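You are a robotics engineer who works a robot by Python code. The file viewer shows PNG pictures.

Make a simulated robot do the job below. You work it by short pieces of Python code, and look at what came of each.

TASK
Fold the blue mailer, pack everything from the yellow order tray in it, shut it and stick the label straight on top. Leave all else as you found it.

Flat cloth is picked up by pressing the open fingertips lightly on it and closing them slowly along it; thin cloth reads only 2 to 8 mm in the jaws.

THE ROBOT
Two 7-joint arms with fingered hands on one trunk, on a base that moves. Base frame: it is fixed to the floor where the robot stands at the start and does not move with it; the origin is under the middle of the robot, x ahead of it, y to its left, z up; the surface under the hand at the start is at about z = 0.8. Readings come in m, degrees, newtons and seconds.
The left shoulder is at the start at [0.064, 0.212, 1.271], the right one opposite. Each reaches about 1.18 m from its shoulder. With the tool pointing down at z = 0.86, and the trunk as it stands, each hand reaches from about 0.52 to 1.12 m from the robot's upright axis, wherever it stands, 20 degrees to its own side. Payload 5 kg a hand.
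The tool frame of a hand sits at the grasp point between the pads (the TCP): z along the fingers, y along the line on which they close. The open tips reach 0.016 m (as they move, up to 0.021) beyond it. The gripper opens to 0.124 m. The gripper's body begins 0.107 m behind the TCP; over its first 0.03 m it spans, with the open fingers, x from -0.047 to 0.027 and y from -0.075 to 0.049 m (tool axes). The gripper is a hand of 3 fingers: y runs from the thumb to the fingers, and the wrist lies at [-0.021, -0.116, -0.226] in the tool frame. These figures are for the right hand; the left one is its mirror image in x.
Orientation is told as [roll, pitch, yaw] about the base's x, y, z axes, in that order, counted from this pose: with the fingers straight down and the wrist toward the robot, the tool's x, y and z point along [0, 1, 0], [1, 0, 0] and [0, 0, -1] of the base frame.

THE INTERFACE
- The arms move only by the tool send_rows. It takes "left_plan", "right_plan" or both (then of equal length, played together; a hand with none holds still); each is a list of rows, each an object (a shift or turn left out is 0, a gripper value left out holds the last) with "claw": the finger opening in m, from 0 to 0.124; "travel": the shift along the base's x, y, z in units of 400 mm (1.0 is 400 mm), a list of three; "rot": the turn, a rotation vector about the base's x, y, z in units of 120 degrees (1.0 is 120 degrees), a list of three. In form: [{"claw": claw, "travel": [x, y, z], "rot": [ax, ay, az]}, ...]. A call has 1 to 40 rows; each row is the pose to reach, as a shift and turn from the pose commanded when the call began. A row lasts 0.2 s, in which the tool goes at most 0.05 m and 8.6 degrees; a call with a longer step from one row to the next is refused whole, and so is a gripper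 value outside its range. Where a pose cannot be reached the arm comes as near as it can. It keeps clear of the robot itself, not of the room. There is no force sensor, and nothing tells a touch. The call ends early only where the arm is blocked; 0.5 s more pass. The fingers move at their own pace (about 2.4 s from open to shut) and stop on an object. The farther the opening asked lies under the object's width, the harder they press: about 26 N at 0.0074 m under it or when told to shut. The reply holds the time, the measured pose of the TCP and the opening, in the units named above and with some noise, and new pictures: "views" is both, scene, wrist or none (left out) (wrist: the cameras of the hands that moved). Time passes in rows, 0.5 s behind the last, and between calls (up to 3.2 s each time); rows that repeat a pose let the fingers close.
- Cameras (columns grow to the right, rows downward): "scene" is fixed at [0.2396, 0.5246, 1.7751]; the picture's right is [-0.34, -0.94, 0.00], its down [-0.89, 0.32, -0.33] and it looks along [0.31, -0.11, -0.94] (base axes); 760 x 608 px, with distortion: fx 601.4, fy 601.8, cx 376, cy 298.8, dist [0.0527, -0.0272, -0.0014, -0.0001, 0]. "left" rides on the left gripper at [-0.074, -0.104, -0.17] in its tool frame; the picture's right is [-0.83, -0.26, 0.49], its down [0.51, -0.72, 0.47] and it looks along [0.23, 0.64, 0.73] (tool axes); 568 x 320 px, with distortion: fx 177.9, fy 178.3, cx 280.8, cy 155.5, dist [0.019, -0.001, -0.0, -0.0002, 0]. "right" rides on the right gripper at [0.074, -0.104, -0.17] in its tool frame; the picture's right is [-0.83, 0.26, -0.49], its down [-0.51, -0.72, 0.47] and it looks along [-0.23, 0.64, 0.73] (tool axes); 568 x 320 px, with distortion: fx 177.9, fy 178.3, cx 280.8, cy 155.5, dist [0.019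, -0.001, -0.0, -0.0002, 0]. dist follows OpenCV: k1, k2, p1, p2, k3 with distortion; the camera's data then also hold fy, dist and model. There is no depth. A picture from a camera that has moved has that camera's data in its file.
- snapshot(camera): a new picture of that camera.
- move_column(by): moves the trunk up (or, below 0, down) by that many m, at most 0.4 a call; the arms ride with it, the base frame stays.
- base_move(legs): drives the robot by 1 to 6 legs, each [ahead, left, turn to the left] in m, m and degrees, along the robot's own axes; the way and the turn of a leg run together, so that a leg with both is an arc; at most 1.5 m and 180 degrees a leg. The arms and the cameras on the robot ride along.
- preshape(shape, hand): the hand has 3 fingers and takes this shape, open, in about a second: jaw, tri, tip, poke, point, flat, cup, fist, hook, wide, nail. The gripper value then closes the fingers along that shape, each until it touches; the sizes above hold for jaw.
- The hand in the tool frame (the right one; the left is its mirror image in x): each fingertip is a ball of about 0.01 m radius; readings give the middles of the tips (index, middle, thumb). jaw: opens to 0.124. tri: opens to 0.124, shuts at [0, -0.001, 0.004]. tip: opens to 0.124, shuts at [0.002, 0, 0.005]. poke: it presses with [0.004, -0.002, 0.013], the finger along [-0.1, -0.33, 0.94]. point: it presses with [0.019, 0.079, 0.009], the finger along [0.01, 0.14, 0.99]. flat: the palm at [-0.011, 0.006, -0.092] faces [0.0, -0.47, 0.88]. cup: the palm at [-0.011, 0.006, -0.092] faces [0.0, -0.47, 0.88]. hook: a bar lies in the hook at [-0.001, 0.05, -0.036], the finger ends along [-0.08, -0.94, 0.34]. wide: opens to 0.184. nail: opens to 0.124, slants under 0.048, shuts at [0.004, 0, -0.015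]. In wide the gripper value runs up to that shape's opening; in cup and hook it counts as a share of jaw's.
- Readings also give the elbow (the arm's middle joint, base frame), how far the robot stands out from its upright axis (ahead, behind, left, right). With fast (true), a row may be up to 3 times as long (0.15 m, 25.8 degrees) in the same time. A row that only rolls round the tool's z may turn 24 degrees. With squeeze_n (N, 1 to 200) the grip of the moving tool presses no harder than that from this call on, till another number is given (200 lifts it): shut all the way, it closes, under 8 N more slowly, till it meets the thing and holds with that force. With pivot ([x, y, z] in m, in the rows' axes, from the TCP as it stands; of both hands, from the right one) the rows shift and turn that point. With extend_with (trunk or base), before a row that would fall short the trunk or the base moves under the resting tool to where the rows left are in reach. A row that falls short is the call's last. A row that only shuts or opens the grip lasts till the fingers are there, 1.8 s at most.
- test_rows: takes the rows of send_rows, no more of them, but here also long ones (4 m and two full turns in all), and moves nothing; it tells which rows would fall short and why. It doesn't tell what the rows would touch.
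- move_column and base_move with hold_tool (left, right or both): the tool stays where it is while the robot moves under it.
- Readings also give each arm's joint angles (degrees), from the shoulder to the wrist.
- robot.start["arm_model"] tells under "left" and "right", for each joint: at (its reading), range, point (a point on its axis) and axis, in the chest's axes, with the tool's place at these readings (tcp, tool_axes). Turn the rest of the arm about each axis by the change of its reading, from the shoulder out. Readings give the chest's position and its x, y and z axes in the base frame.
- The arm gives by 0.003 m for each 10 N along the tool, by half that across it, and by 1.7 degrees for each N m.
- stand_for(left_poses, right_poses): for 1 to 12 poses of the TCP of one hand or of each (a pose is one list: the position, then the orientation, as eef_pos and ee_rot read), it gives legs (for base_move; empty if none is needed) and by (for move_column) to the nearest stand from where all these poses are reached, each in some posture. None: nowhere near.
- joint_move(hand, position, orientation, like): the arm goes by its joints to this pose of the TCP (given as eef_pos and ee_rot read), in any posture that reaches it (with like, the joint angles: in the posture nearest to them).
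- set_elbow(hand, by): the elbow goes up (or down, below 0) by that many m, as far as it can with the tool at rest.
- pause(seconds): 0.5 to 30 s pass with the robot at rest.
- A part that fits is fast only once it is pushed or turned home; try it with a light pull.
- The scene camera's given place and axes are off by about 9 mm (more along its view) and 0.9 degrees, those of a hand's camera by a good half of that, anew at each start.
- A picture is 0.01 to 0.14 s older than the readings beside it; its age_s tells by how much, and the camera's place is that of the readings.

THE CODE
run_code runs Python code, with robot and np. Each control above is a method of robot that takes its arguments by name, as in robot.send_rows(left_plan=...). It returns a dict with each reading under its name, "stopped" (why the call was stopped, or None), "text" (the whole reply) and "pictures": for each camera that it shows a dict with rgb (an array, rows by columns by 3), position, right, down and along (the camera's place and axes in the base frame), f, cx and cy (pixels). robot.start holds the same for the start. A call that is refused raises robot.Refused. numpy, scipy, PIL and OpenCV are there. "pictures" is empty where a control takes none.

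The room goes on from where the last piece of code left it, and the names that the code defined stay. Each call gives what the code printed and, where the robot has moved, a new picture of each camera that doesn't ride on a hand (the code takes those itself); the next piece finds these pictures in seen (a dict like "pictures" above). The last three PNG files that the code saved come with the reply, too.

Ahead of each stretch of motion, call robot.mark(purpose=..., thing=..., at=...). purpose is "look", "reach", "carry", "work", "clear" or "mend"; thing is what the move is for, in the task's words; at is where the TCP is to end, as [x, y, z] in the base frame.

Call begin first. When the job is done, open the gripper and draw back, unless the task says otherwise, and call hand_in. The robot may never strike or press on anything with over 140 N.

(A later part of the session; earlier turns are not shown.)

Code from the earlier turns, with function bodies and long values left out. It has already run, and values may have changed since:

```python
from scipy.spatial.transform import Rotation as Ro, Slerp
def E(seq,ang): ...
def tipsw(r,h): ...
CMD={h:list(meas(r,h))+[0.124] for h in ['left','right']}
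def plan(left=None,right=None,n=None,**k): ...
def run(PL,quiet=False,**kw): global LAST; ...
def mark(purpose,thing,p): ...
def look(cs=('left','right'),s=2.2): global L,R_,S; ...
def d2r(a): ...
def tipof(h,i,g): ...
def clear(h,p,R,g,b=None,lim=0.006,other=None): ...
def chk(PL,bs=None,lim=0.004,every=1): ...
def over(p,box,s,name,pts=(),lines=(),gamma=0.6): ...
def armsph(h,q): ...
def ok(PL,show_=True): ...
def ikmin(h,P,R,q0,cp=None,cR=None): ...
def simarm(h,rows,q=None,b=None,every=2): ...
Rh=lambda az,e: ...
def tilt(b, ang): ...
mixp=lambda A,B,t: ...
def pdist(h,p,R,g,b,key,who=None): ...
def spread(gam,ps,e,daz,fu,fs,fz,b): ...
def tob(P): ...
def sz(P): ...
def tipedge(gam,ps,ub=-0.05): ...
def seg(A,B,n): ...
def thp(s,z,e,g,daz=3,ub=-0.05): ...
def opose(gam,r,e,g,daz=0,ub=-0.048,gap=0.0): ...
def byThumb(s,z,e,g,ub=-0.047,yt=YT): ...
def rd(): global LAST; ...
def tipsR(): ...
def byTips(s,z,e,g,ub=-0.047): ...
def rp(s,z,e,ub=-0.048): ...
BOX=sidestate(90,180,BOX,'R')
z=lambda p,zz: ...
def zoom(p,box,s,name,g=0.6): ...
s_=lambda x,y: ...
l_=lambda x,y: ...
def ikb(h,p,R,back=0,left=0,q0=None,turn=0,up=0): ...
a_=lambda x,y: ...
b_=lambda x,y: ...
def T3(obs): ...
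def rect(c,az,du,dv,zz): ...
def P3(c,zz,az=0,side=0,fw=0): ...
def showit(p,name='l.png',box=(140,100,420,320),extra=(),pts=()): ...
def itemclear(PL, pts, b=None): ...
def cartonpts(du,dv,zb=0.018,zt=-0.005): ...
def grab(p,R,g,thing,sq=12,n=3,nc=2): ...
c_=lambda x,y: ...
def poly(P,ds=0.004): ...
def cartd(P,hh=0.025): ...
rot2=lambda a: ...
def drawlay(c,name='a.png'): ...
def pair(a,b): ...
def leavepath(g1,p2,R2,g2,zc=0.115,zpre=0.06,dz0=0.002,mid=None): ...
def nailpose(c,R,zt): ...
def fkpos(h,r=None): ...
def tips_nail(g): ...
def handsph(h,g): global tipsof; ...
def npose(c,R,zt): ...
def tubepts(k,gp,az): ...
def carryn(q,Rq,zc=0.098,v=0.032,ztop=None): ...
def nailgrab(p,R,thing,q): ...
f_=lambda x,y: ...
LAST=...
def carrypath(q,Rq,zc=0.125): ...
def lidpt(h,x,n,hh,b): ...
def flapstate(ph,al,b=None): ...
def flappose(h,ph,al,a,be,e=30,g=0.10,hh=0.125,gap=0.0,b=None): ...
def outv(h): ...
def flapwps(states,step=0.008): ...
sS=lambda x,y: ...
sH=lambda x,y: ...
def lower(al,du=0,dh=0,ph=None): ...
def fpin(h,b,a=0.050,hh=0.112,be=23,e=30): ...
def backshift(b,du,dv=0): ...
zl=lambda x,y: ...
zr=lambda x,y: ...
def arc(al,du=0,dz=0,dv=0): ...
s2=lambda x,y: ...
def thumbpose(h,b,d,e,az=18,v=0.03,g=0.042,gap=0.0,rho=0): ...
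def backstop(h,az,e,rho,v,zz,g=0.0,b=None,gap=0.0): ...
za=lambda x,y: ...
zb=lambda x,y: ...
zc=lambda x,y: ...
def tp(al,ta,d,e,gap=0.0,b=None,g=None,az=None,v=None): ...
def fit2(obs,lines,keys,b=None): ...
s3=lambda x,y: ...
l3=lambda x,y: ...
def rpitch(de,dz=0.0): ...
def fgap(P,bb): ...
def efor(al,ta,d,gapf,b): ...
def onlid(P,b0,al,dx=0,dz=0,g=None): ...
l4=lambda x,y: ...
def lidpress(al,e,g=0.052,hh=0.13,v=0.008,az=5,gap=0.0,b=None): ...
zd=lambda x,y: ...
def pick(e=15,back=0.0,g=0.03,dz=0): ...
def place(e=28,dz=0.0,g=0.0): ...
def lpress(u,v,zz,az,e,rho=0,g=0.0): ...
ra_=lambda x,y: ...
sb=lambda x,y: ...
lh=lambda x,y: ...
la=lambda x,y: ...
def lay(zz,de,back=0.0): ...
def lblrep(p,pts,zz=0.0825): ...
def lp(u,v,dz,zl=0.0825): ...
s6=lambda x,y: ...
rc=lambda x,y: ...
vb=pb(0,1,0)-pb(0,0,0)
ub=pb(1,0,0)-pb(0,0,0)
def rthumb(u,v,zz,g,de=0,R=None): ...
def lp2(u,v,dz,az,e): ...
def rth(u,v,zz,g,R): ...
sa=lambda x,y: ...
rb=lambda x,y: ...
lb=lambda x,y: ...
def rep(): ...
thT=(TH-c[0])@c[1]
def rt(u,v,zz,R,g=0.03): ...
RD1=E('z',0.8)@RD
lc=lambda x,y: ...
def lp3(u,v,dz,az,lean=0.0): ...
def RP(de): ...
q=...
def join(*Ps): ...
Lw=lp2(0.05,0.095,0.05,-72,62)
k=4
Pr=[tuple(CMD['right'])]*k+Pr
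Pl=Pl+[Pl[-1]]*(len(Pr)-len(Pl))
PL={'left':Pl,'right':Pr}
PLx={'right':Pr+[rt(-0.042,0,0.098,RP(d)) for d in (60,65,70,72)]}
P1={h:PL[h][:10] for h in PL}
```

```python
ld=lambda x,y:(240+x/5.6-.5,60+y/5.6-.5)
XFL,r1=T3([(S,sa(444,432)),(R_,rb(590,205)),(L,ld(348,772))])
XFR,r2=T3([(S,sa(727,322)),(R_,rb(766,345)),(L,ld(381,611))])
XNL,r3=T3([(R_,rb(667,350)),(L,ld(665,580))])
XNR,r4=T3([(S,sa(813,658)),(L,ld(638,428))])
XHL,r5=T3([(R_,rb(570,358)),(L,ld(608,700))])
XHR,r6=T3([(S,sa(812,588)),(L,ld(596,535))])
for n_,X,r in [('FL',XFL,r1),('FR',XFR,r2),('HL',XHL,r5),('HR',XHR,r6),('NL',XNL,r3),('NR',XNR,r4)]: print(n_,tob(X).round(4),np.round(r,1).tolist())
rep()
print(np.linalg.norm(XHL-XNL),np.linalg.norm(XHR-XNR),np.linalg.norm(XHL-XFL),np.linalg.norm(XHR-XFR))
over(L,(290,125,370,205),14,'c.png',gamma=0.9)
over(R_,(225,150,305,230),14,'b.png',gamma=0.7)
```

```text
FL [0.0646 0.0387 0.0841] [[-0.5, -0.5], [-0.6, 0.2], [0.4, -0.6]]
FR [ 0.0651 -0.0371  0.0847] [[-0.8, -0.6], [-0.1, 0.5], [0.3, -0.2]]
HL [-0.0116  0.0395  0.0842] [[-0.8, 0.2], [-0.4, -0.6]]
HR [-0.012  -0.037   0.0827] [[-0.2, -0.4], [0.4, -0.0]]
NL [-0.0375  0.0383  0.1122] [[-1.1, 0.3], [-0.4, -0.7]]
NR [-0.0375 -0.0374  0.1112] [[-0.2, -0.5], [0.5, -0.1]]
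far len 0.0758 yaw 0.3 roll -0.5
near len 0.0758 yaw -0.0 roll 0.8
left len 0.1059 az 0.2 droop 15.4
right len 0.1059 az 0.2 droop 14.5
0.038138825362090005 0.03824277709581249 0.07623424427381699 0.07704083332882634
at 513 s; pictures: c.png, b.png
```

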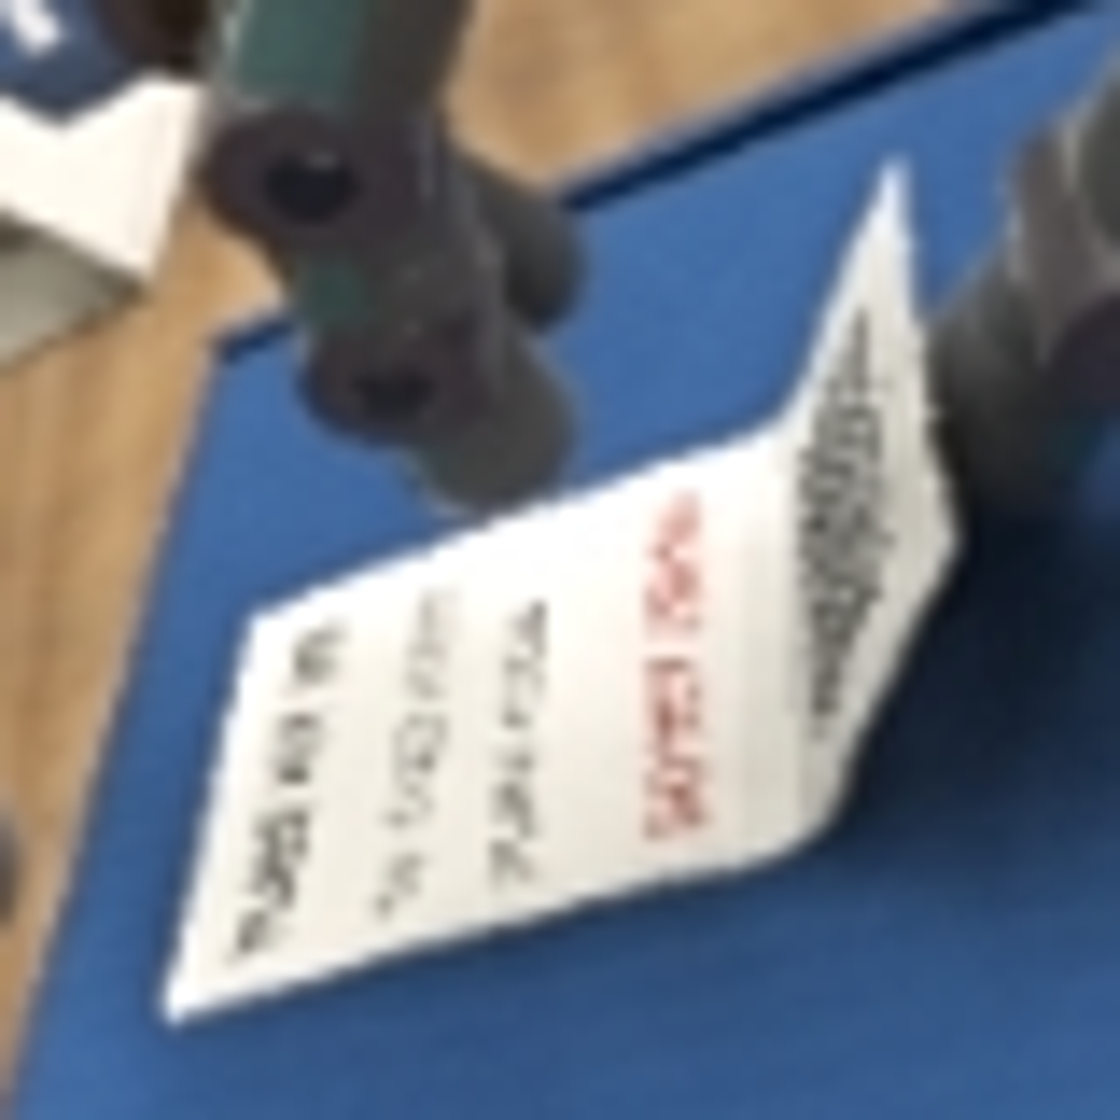

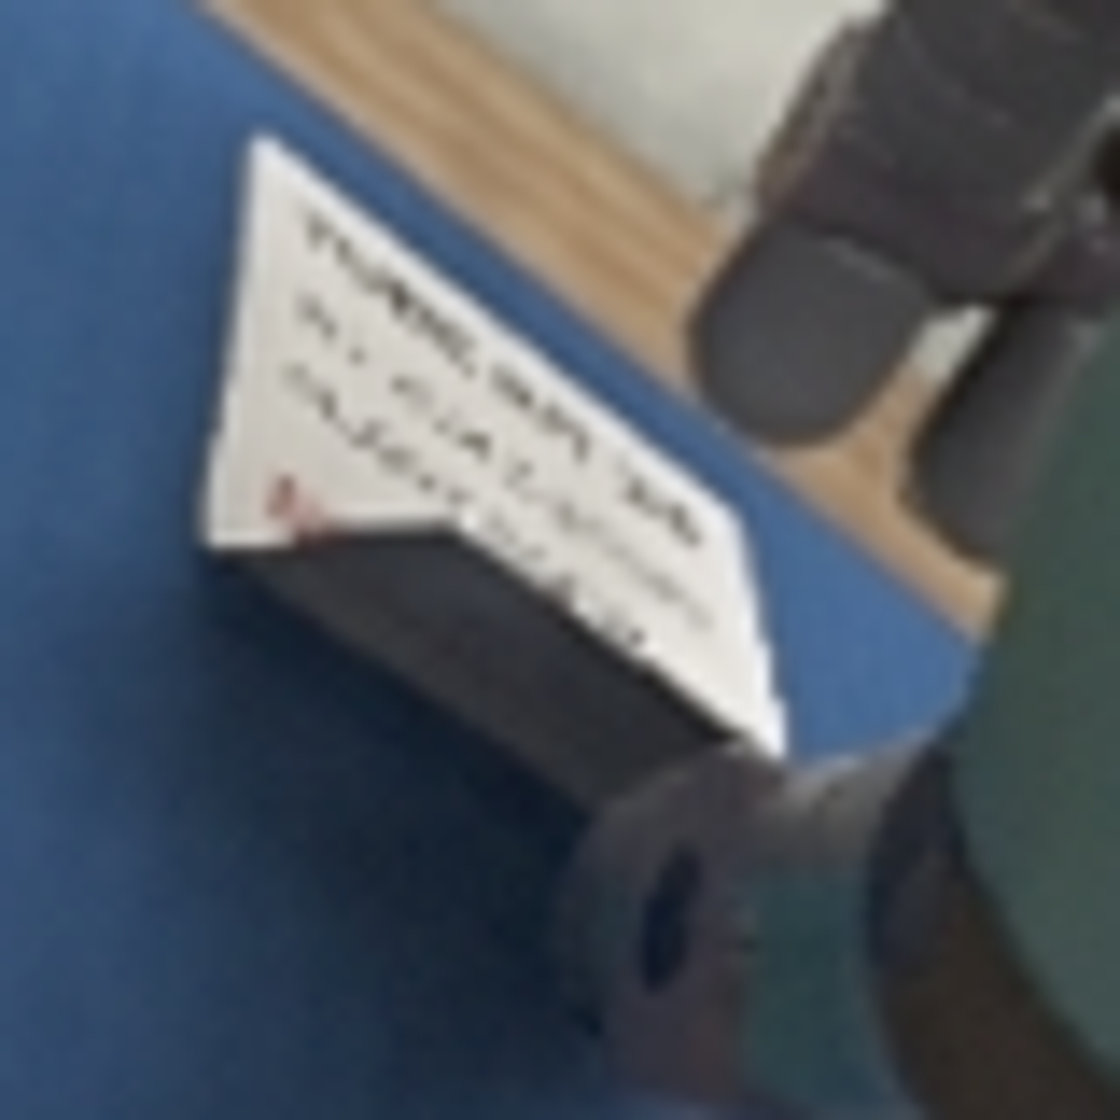

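```python
rel_=Ro.from_matrix(CMD['right'][1]@RD1.T).as_rotvec(); de0=np.degrees(rel_@vb); print(de0, tob(CMD['right'][0]+CMD['right'][1]@thT))
PL=plan(right=[rt(-0.0435,0,0.098,RP(de0+7))+(0.003,)],wmax=4)
print(len(PL['right'])); ok(PL)
mark('mend','label',PL['right'][-1][0])
run(PL)
def pics():
    look(())
    over(S,(110,310,230,430),9,'a.png',gamma=0.8)
    over(L,(290,125,390,215),12,'c.png',gamma=0.9)
    over(R_,(215,130,315,230),11,'b.png',gamma=0.7)
    print([tob(t).round(4).tolist() for t in tipsw(LAST,'right')])
se=lambda x,y:(110+x/9-.5,310+y/9-.5); le=lambda x,y:(290+x/12-.5,125+y/12-.5); re_=lambda x,y:(215+x/11-.5,130+y/11-.5)
pics()
```

```text
33.00000000000001 [-4.21095092e-02 -3.87969054e-06  9.78911199e-02]
2
every row is in reach
["right joints allow a turn about the tool's z of: [80.0, -280.0]"]
t 514.4 stopped None
left pos [0.1481 0.2734 0.1501] err mm [-0.   1.6 -0.8] rot err [-0.2 -0.3  0.2] w 0.0 q [71.3, 49.7, -49.2, 93.9, 113.9, -50.2, -57.2] elbow [-0.2   0.76  0.26]
   tips [[0.1395, 0.2649, 0.1487], [0.1633, 0.2726, 0.1483], [0.1476, 0.2747, 0.1468]]
right pos [0.0642 0.191  0.1148] err mm [ 1.  -0.5 -0.3] rot err [-0.2 -0.1  0.4] w 0.0303 q [62.0, 16.0, -62.9, 116.2, -21.7, -101.5, 53.8] elbow [-0.31 -0.11  0.11]
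   tips [[0.0902, 0.1929, 0.1196], [0.0839, 0.1709, 0.1244], [0.0429, 0.1943, 0.101]]
[[0.0062, 0.0082, 0.1196], [0.0043, -0.0146, 0.1244], [-0.0405, 0.0003, 0.101]]
at 514 s; pictures: scene, a.png, c.png, b.png
```

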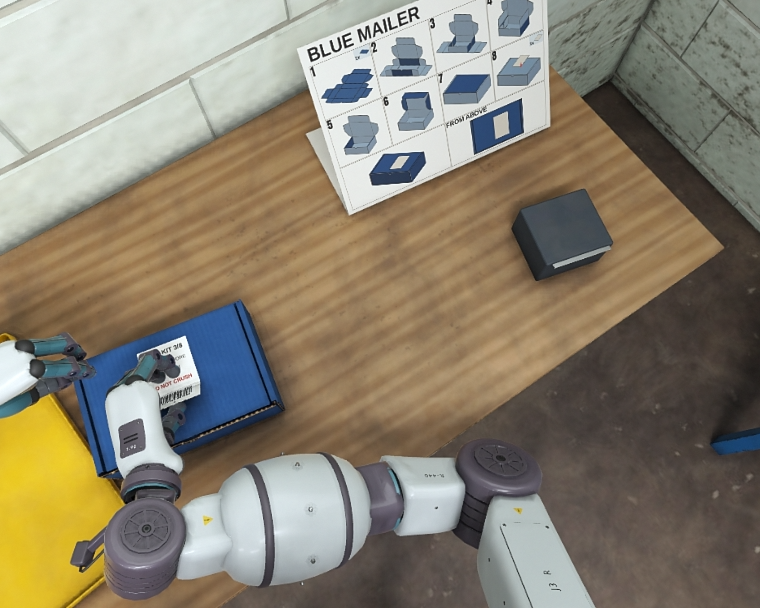

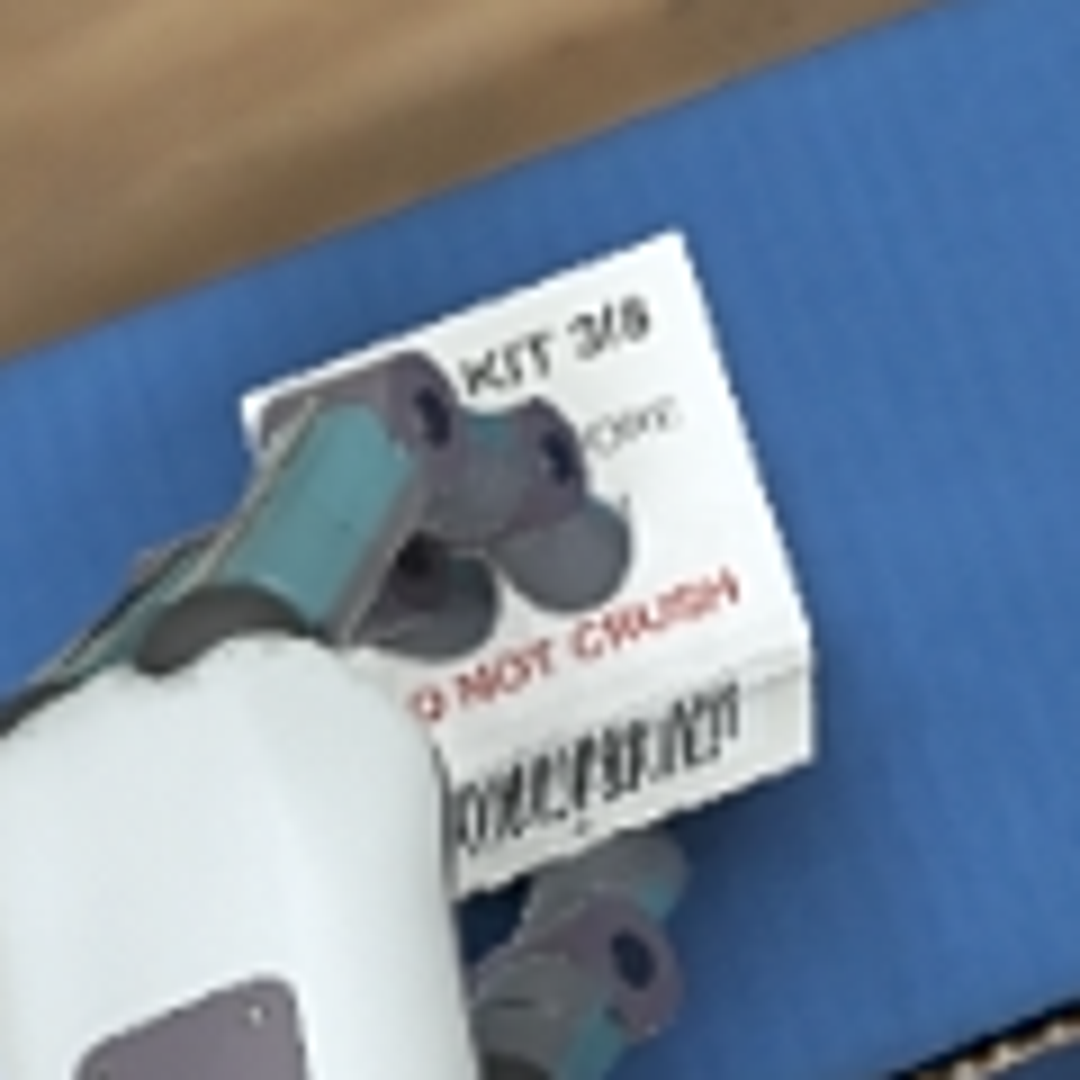

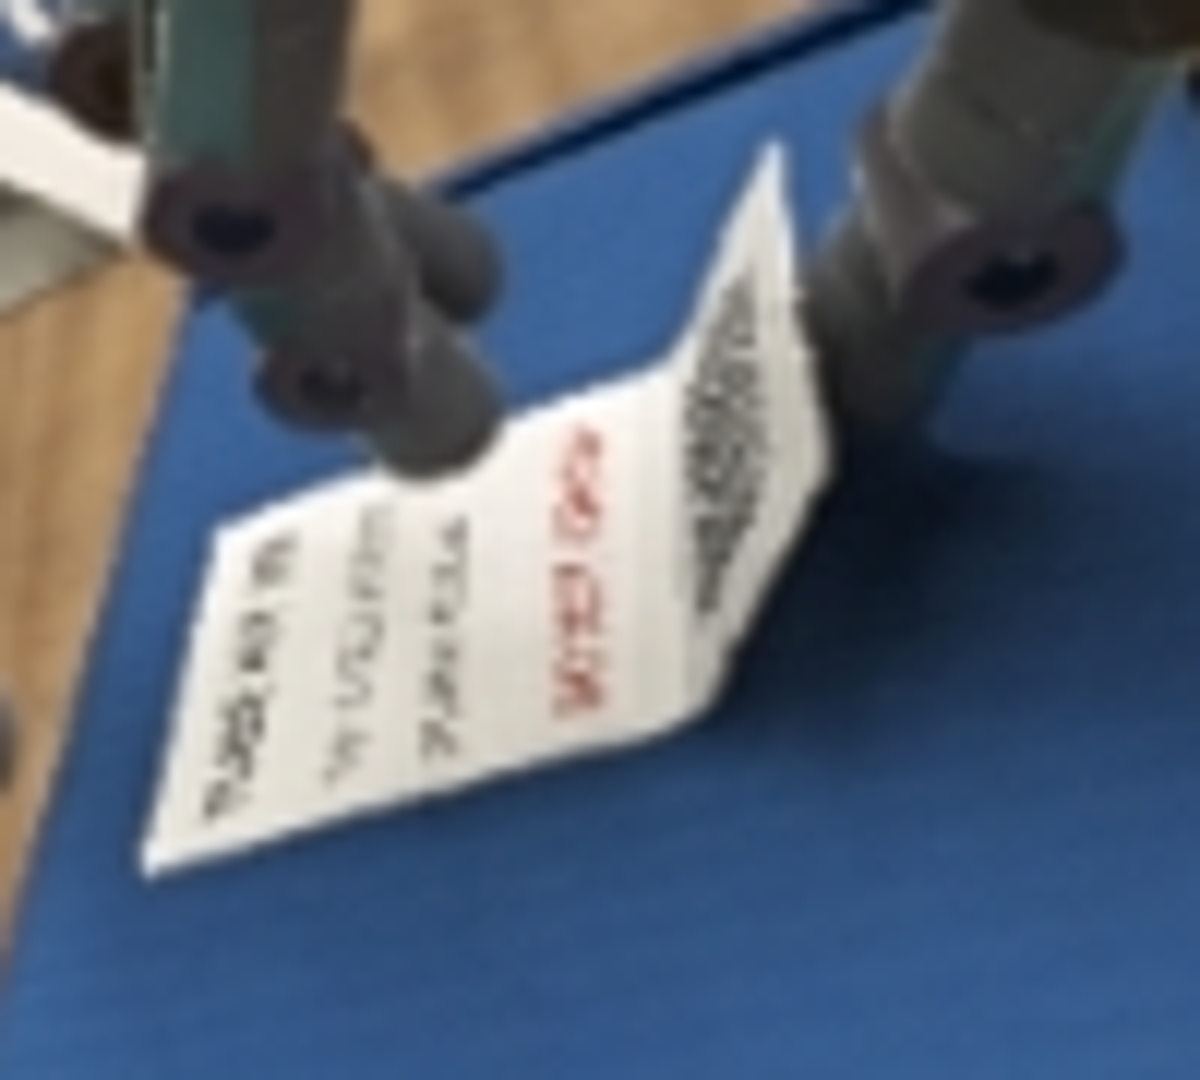

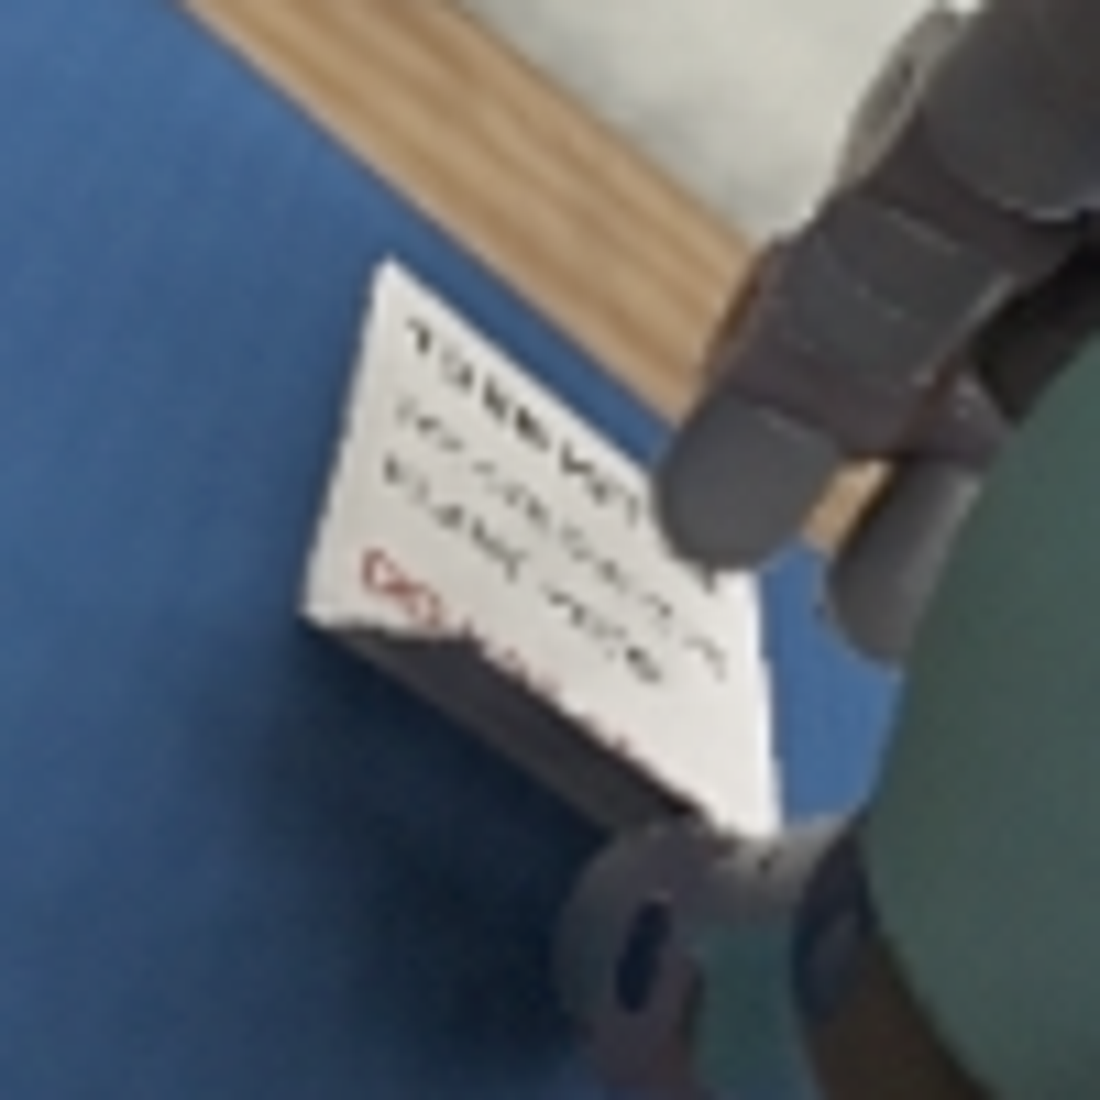

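```python
print('far right',sa(727,322),se(678,230)); print('near right',sa(813,658),se(812,757))
print('L near right',ld(638,428),le(775,140)); print('L near left',ld(665,580),le(833,470)); print('L hinge',ld(608,700),le(712,712)); print('L far',ld(348,772),le(142,878))
print('R near left',rb(667,350),re_(472,638)); print('R hinge',rb(570,358),re_(303,615))
print(LAST['right_fingertips'])
```

```text
far right (184.84482758620692, 335.01724137931035) (184.83333333333331, 335.05555555555554)
near right (199.67241379310346, 392.94827586206895) (199.72222222222223, 393.6111111111111)
L near right (353.42857142857144, 135.92857142857144) (354.0833333333333, 136.16666666666666)
L near left (358.25, 163.07142857142858) (358.9166666666667, 163.66666666666666)
L hinge (348.07142857142856, 184.5) (348.8333333333333, 183.83333333333334)
L far (301.64285714285717, 197.35714285714286) (301.3333333333333, 197.66666666666669)
R near left (257.7692307692308, 186.80769230769232) (257.4090909090909, 187.5)
R hinge (239.1153846153846, 188.34615384615384) (242.04545454545456, 185.4090909090909)
[[0.0082, 0.0248, 0.0046], [-0.0152, 0.025, 0.0053], [0.0001, -0.0254, 0.0032]]
at 514 s; pictures: none, as the robot has not moved
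```

```python
PL=plan(right=[rt(-0.046,0,0.0985,RP(55))+(0.004,),rt(-0.048,0,0.0985,RP(68))+(0.004,),rt(-0.0485,0,0.096,RP(70))+(0.002,)],wmax=5)
print(len(PL['right'])); ok(PL); chk(PL,lim=0.002)
p,R,g=PL['right'][-1]; print([tob(p+R@t).round(4).tolist() for t in np.array(LAST['right_fingertips'])])
mark('mend','label',PL['right'][-1][0])
run(PL)
pics()
```

```text
8
every row is in reach
6 {'right': {'lid': ('index', 1)}}
7 {'right': {'lid': ('index', -1)}}
[[0.0046, 0.0084, 0.0905], [0.0052, -0.0144, 0.0957], [-0.0452, 0.0008, 0.098]]
["right joints allow a turn about the tool's z of: [0.0, -180.0]"]
t 516.5 stopped None
left pos [0.1467 0.2739 0.1514] err mm [-1.5  2.1  0.5] rot err [-0.2 -0.3  0.2] w 0.0 q [71.2, 49.7, -49.2, 93.9, 113.9, -50.2, -57.3] elbow [-0.2   0.76  0.26]
   tips [[0.138, 0.2654, 0.15], [0.1619, 0.273, 0.1496], [0.1461, 0.2751, 0.1481]]
right pos [0.065  0.1917 0.1023] err mm [1.4 0.2 3.3] rot err [-0.  -0.6  0.3] w 0.03 q [65.1, 8.7, -49.9, 106.2, 3.2, -113.5, 41.7] elbow [-0.27 -0.06  0.12]
   tips [[0.0901, 0.1938, 0.094], [0.0864, 0.1713, 0.0992], [0.0388, 0.1952, 0.1001]]
[[0.0059, 0.009, 0.094], [0.0067, -0.0138, 0.0992], [-0.0447, 0.0004, 0.1001]]
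at 516 s; pictures: scene, a.png, c.png, b.png
```

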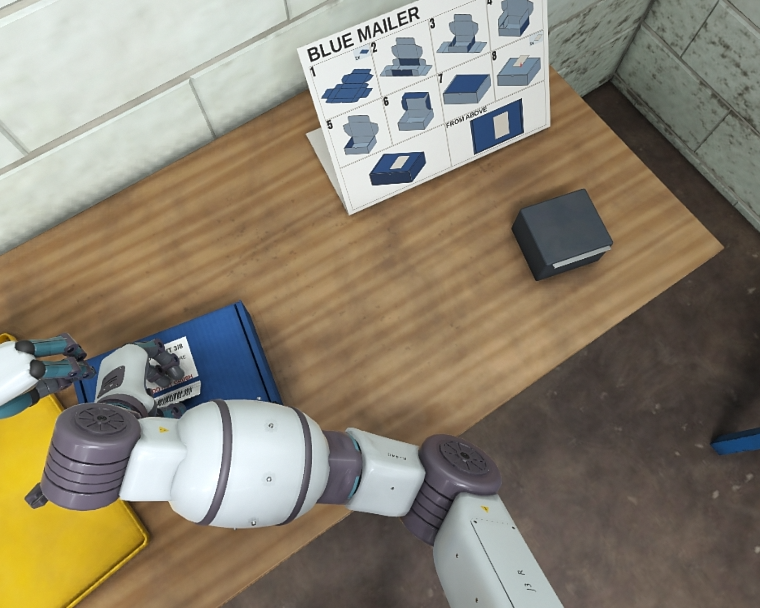

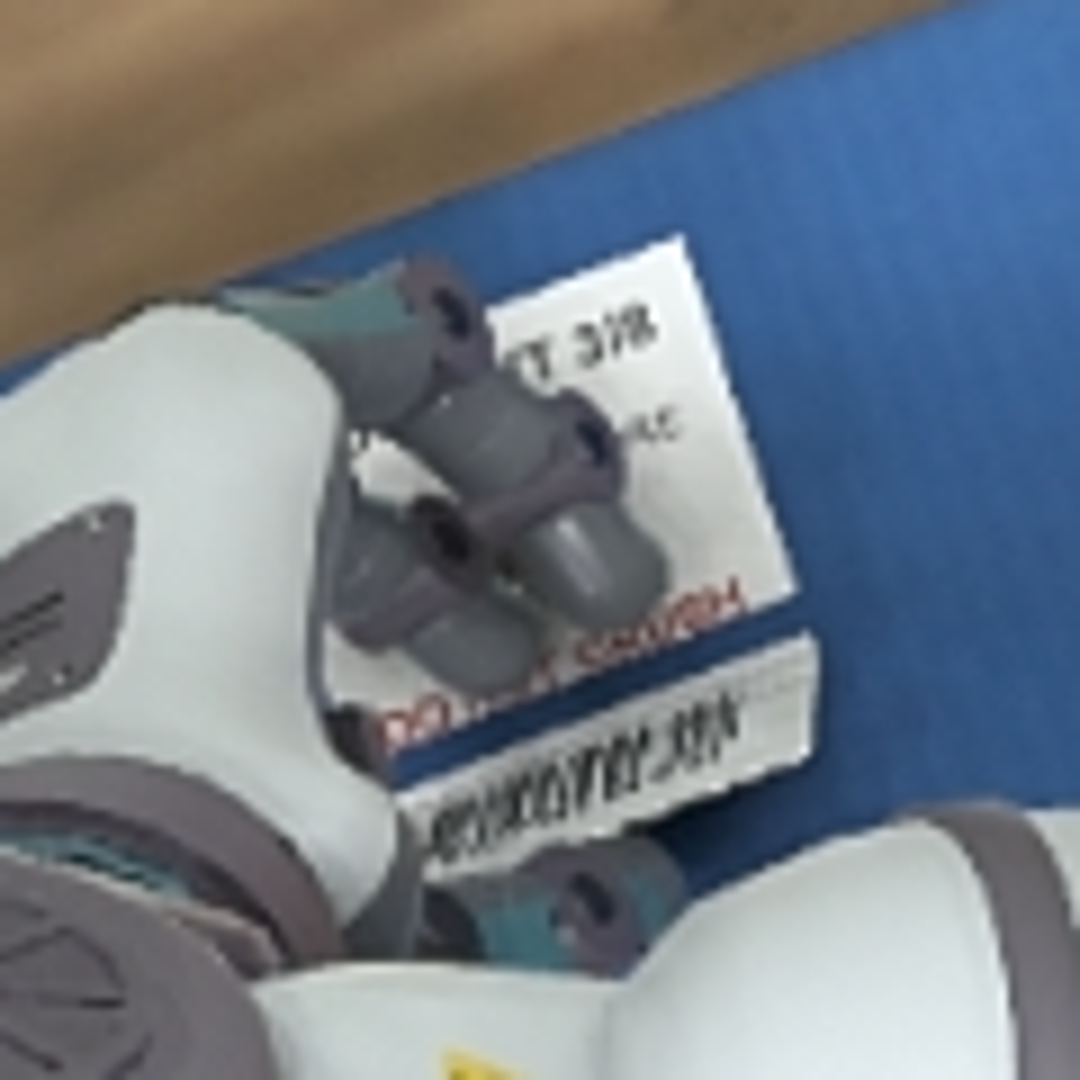

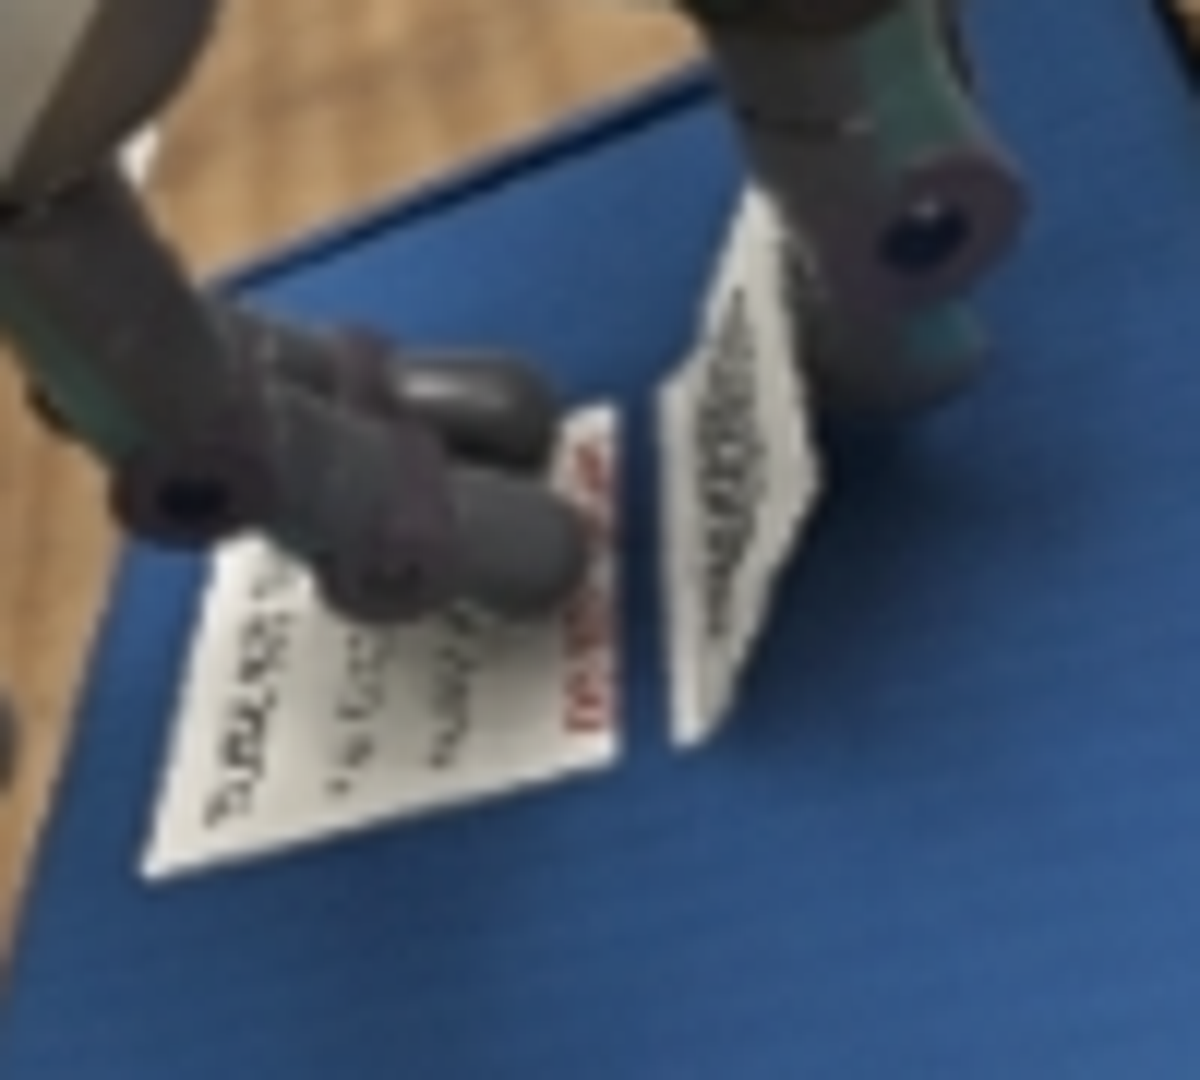

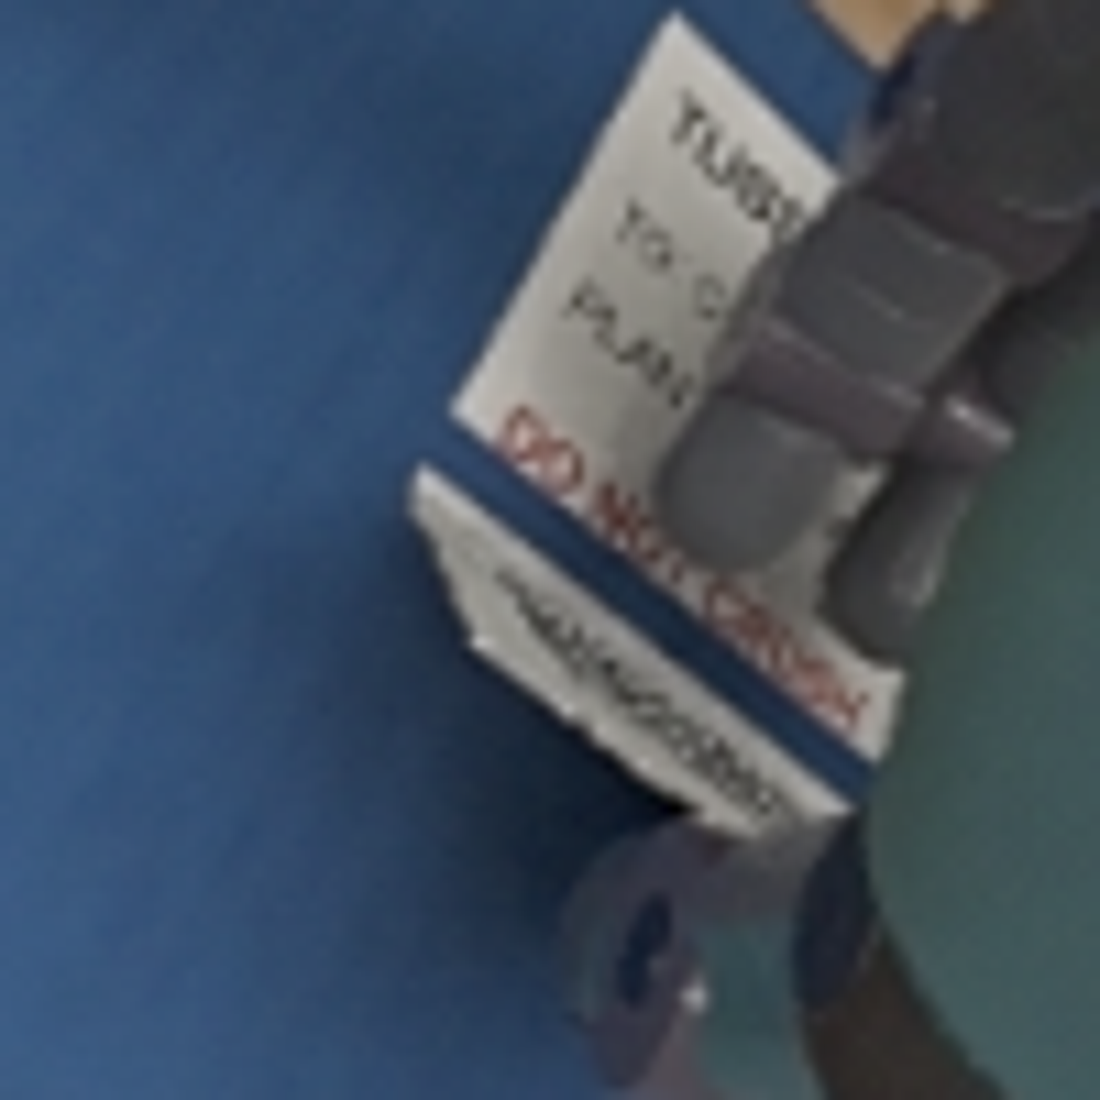

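```python
p0,R0,g0=CMD['right']; PI=p0+R0@tipof('right',0,0.03)
def ri(g,d=(0,0,0),R=None):
    R=R0 if R is None else R
    return PI+ub*d[0]+vb*d[1]+np.array([0,0,d[2]])-R@tipof('right',0,g),R,g
for g in [0.03,0.046,0.066]:
    p,R,_=ri(g); print(g,[tob(p+R@tipof('right',i,g)).round(4).tolist() for i in range(3)])
PL={'right':[ri(g) for g in (0.034,0.038,0.042,0.046,0.050)]}
ok(PL); chk(PL,lim=0.003)
mark('mend','label',PL['right'][-1][0])
run(PL)
pics()
```

```text
0.03 [[0.0048, 0.009, 0.0904], [0.0053, -0.0151, 0.0964], [-0.0452, 0.0008, 0.0982]]
0.046 [[0.0048, 0.009, 0.0904], [0.0053, -0.0151, 0.0964], [-0.0612, 0.0007, 0.0995]]
0.066 [[0.0048, 0.009, 0.0904], [0.0053, -0.0151, 0.0964], [-0.0811, 0.0007, 0.1011]]
every row is in reach
0 {'right': {'lid': ('index', -1)}}
1 {'right': {'lid': ('index', -1)}}
2 {'right': {'lid': ('index', -1)}}
3 {'right': {'lid': ('index', -1)}}
4 {'right': {'lid': ('index', -1)}}
["right joints allow a turn about the tool's z of: [0.0, -170.0]"]
t 517.9 stopped None
left pos [0.1477 0.273  0.1515] err mm [-0.4  1.2  0.6] rot err [-0.2 -0.4  0.3] w 0.0 q [71.2, 49.7, -49.2, 93.9, 113.9, -50.2, -57.3] elbow [-0.2   0.76  0.26]
   tips [[0.1391, 0.2645, 0.1501], [0.1629, 0.2722, 0.1497], [0.1472, 0.2743, 0.1482]]
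right pos [0.0534 0.1947 0.1038] err mm [-0.5  1.3  4. ] rot err [-0.1 -0.5  0.4] w 0.05 q [64.8, 9.1, -50.6, 107.5, 3.4, -114.4, 42.5] elbow [-0.27 -0.06  0.12]
   tips [[0.0883, 0.1956, 0.0959], [0.0849, 0.1714, 0.0992], [0.0178, 0.2, 0.1031]]
[[0.0038, 0.0104, 0.0959], [0.0052, -0.0139, 0.0992], [-0.0662, 0.001, 0.1031]]
at 518 s; pictures: scene, a.png, c.png, b.png
```

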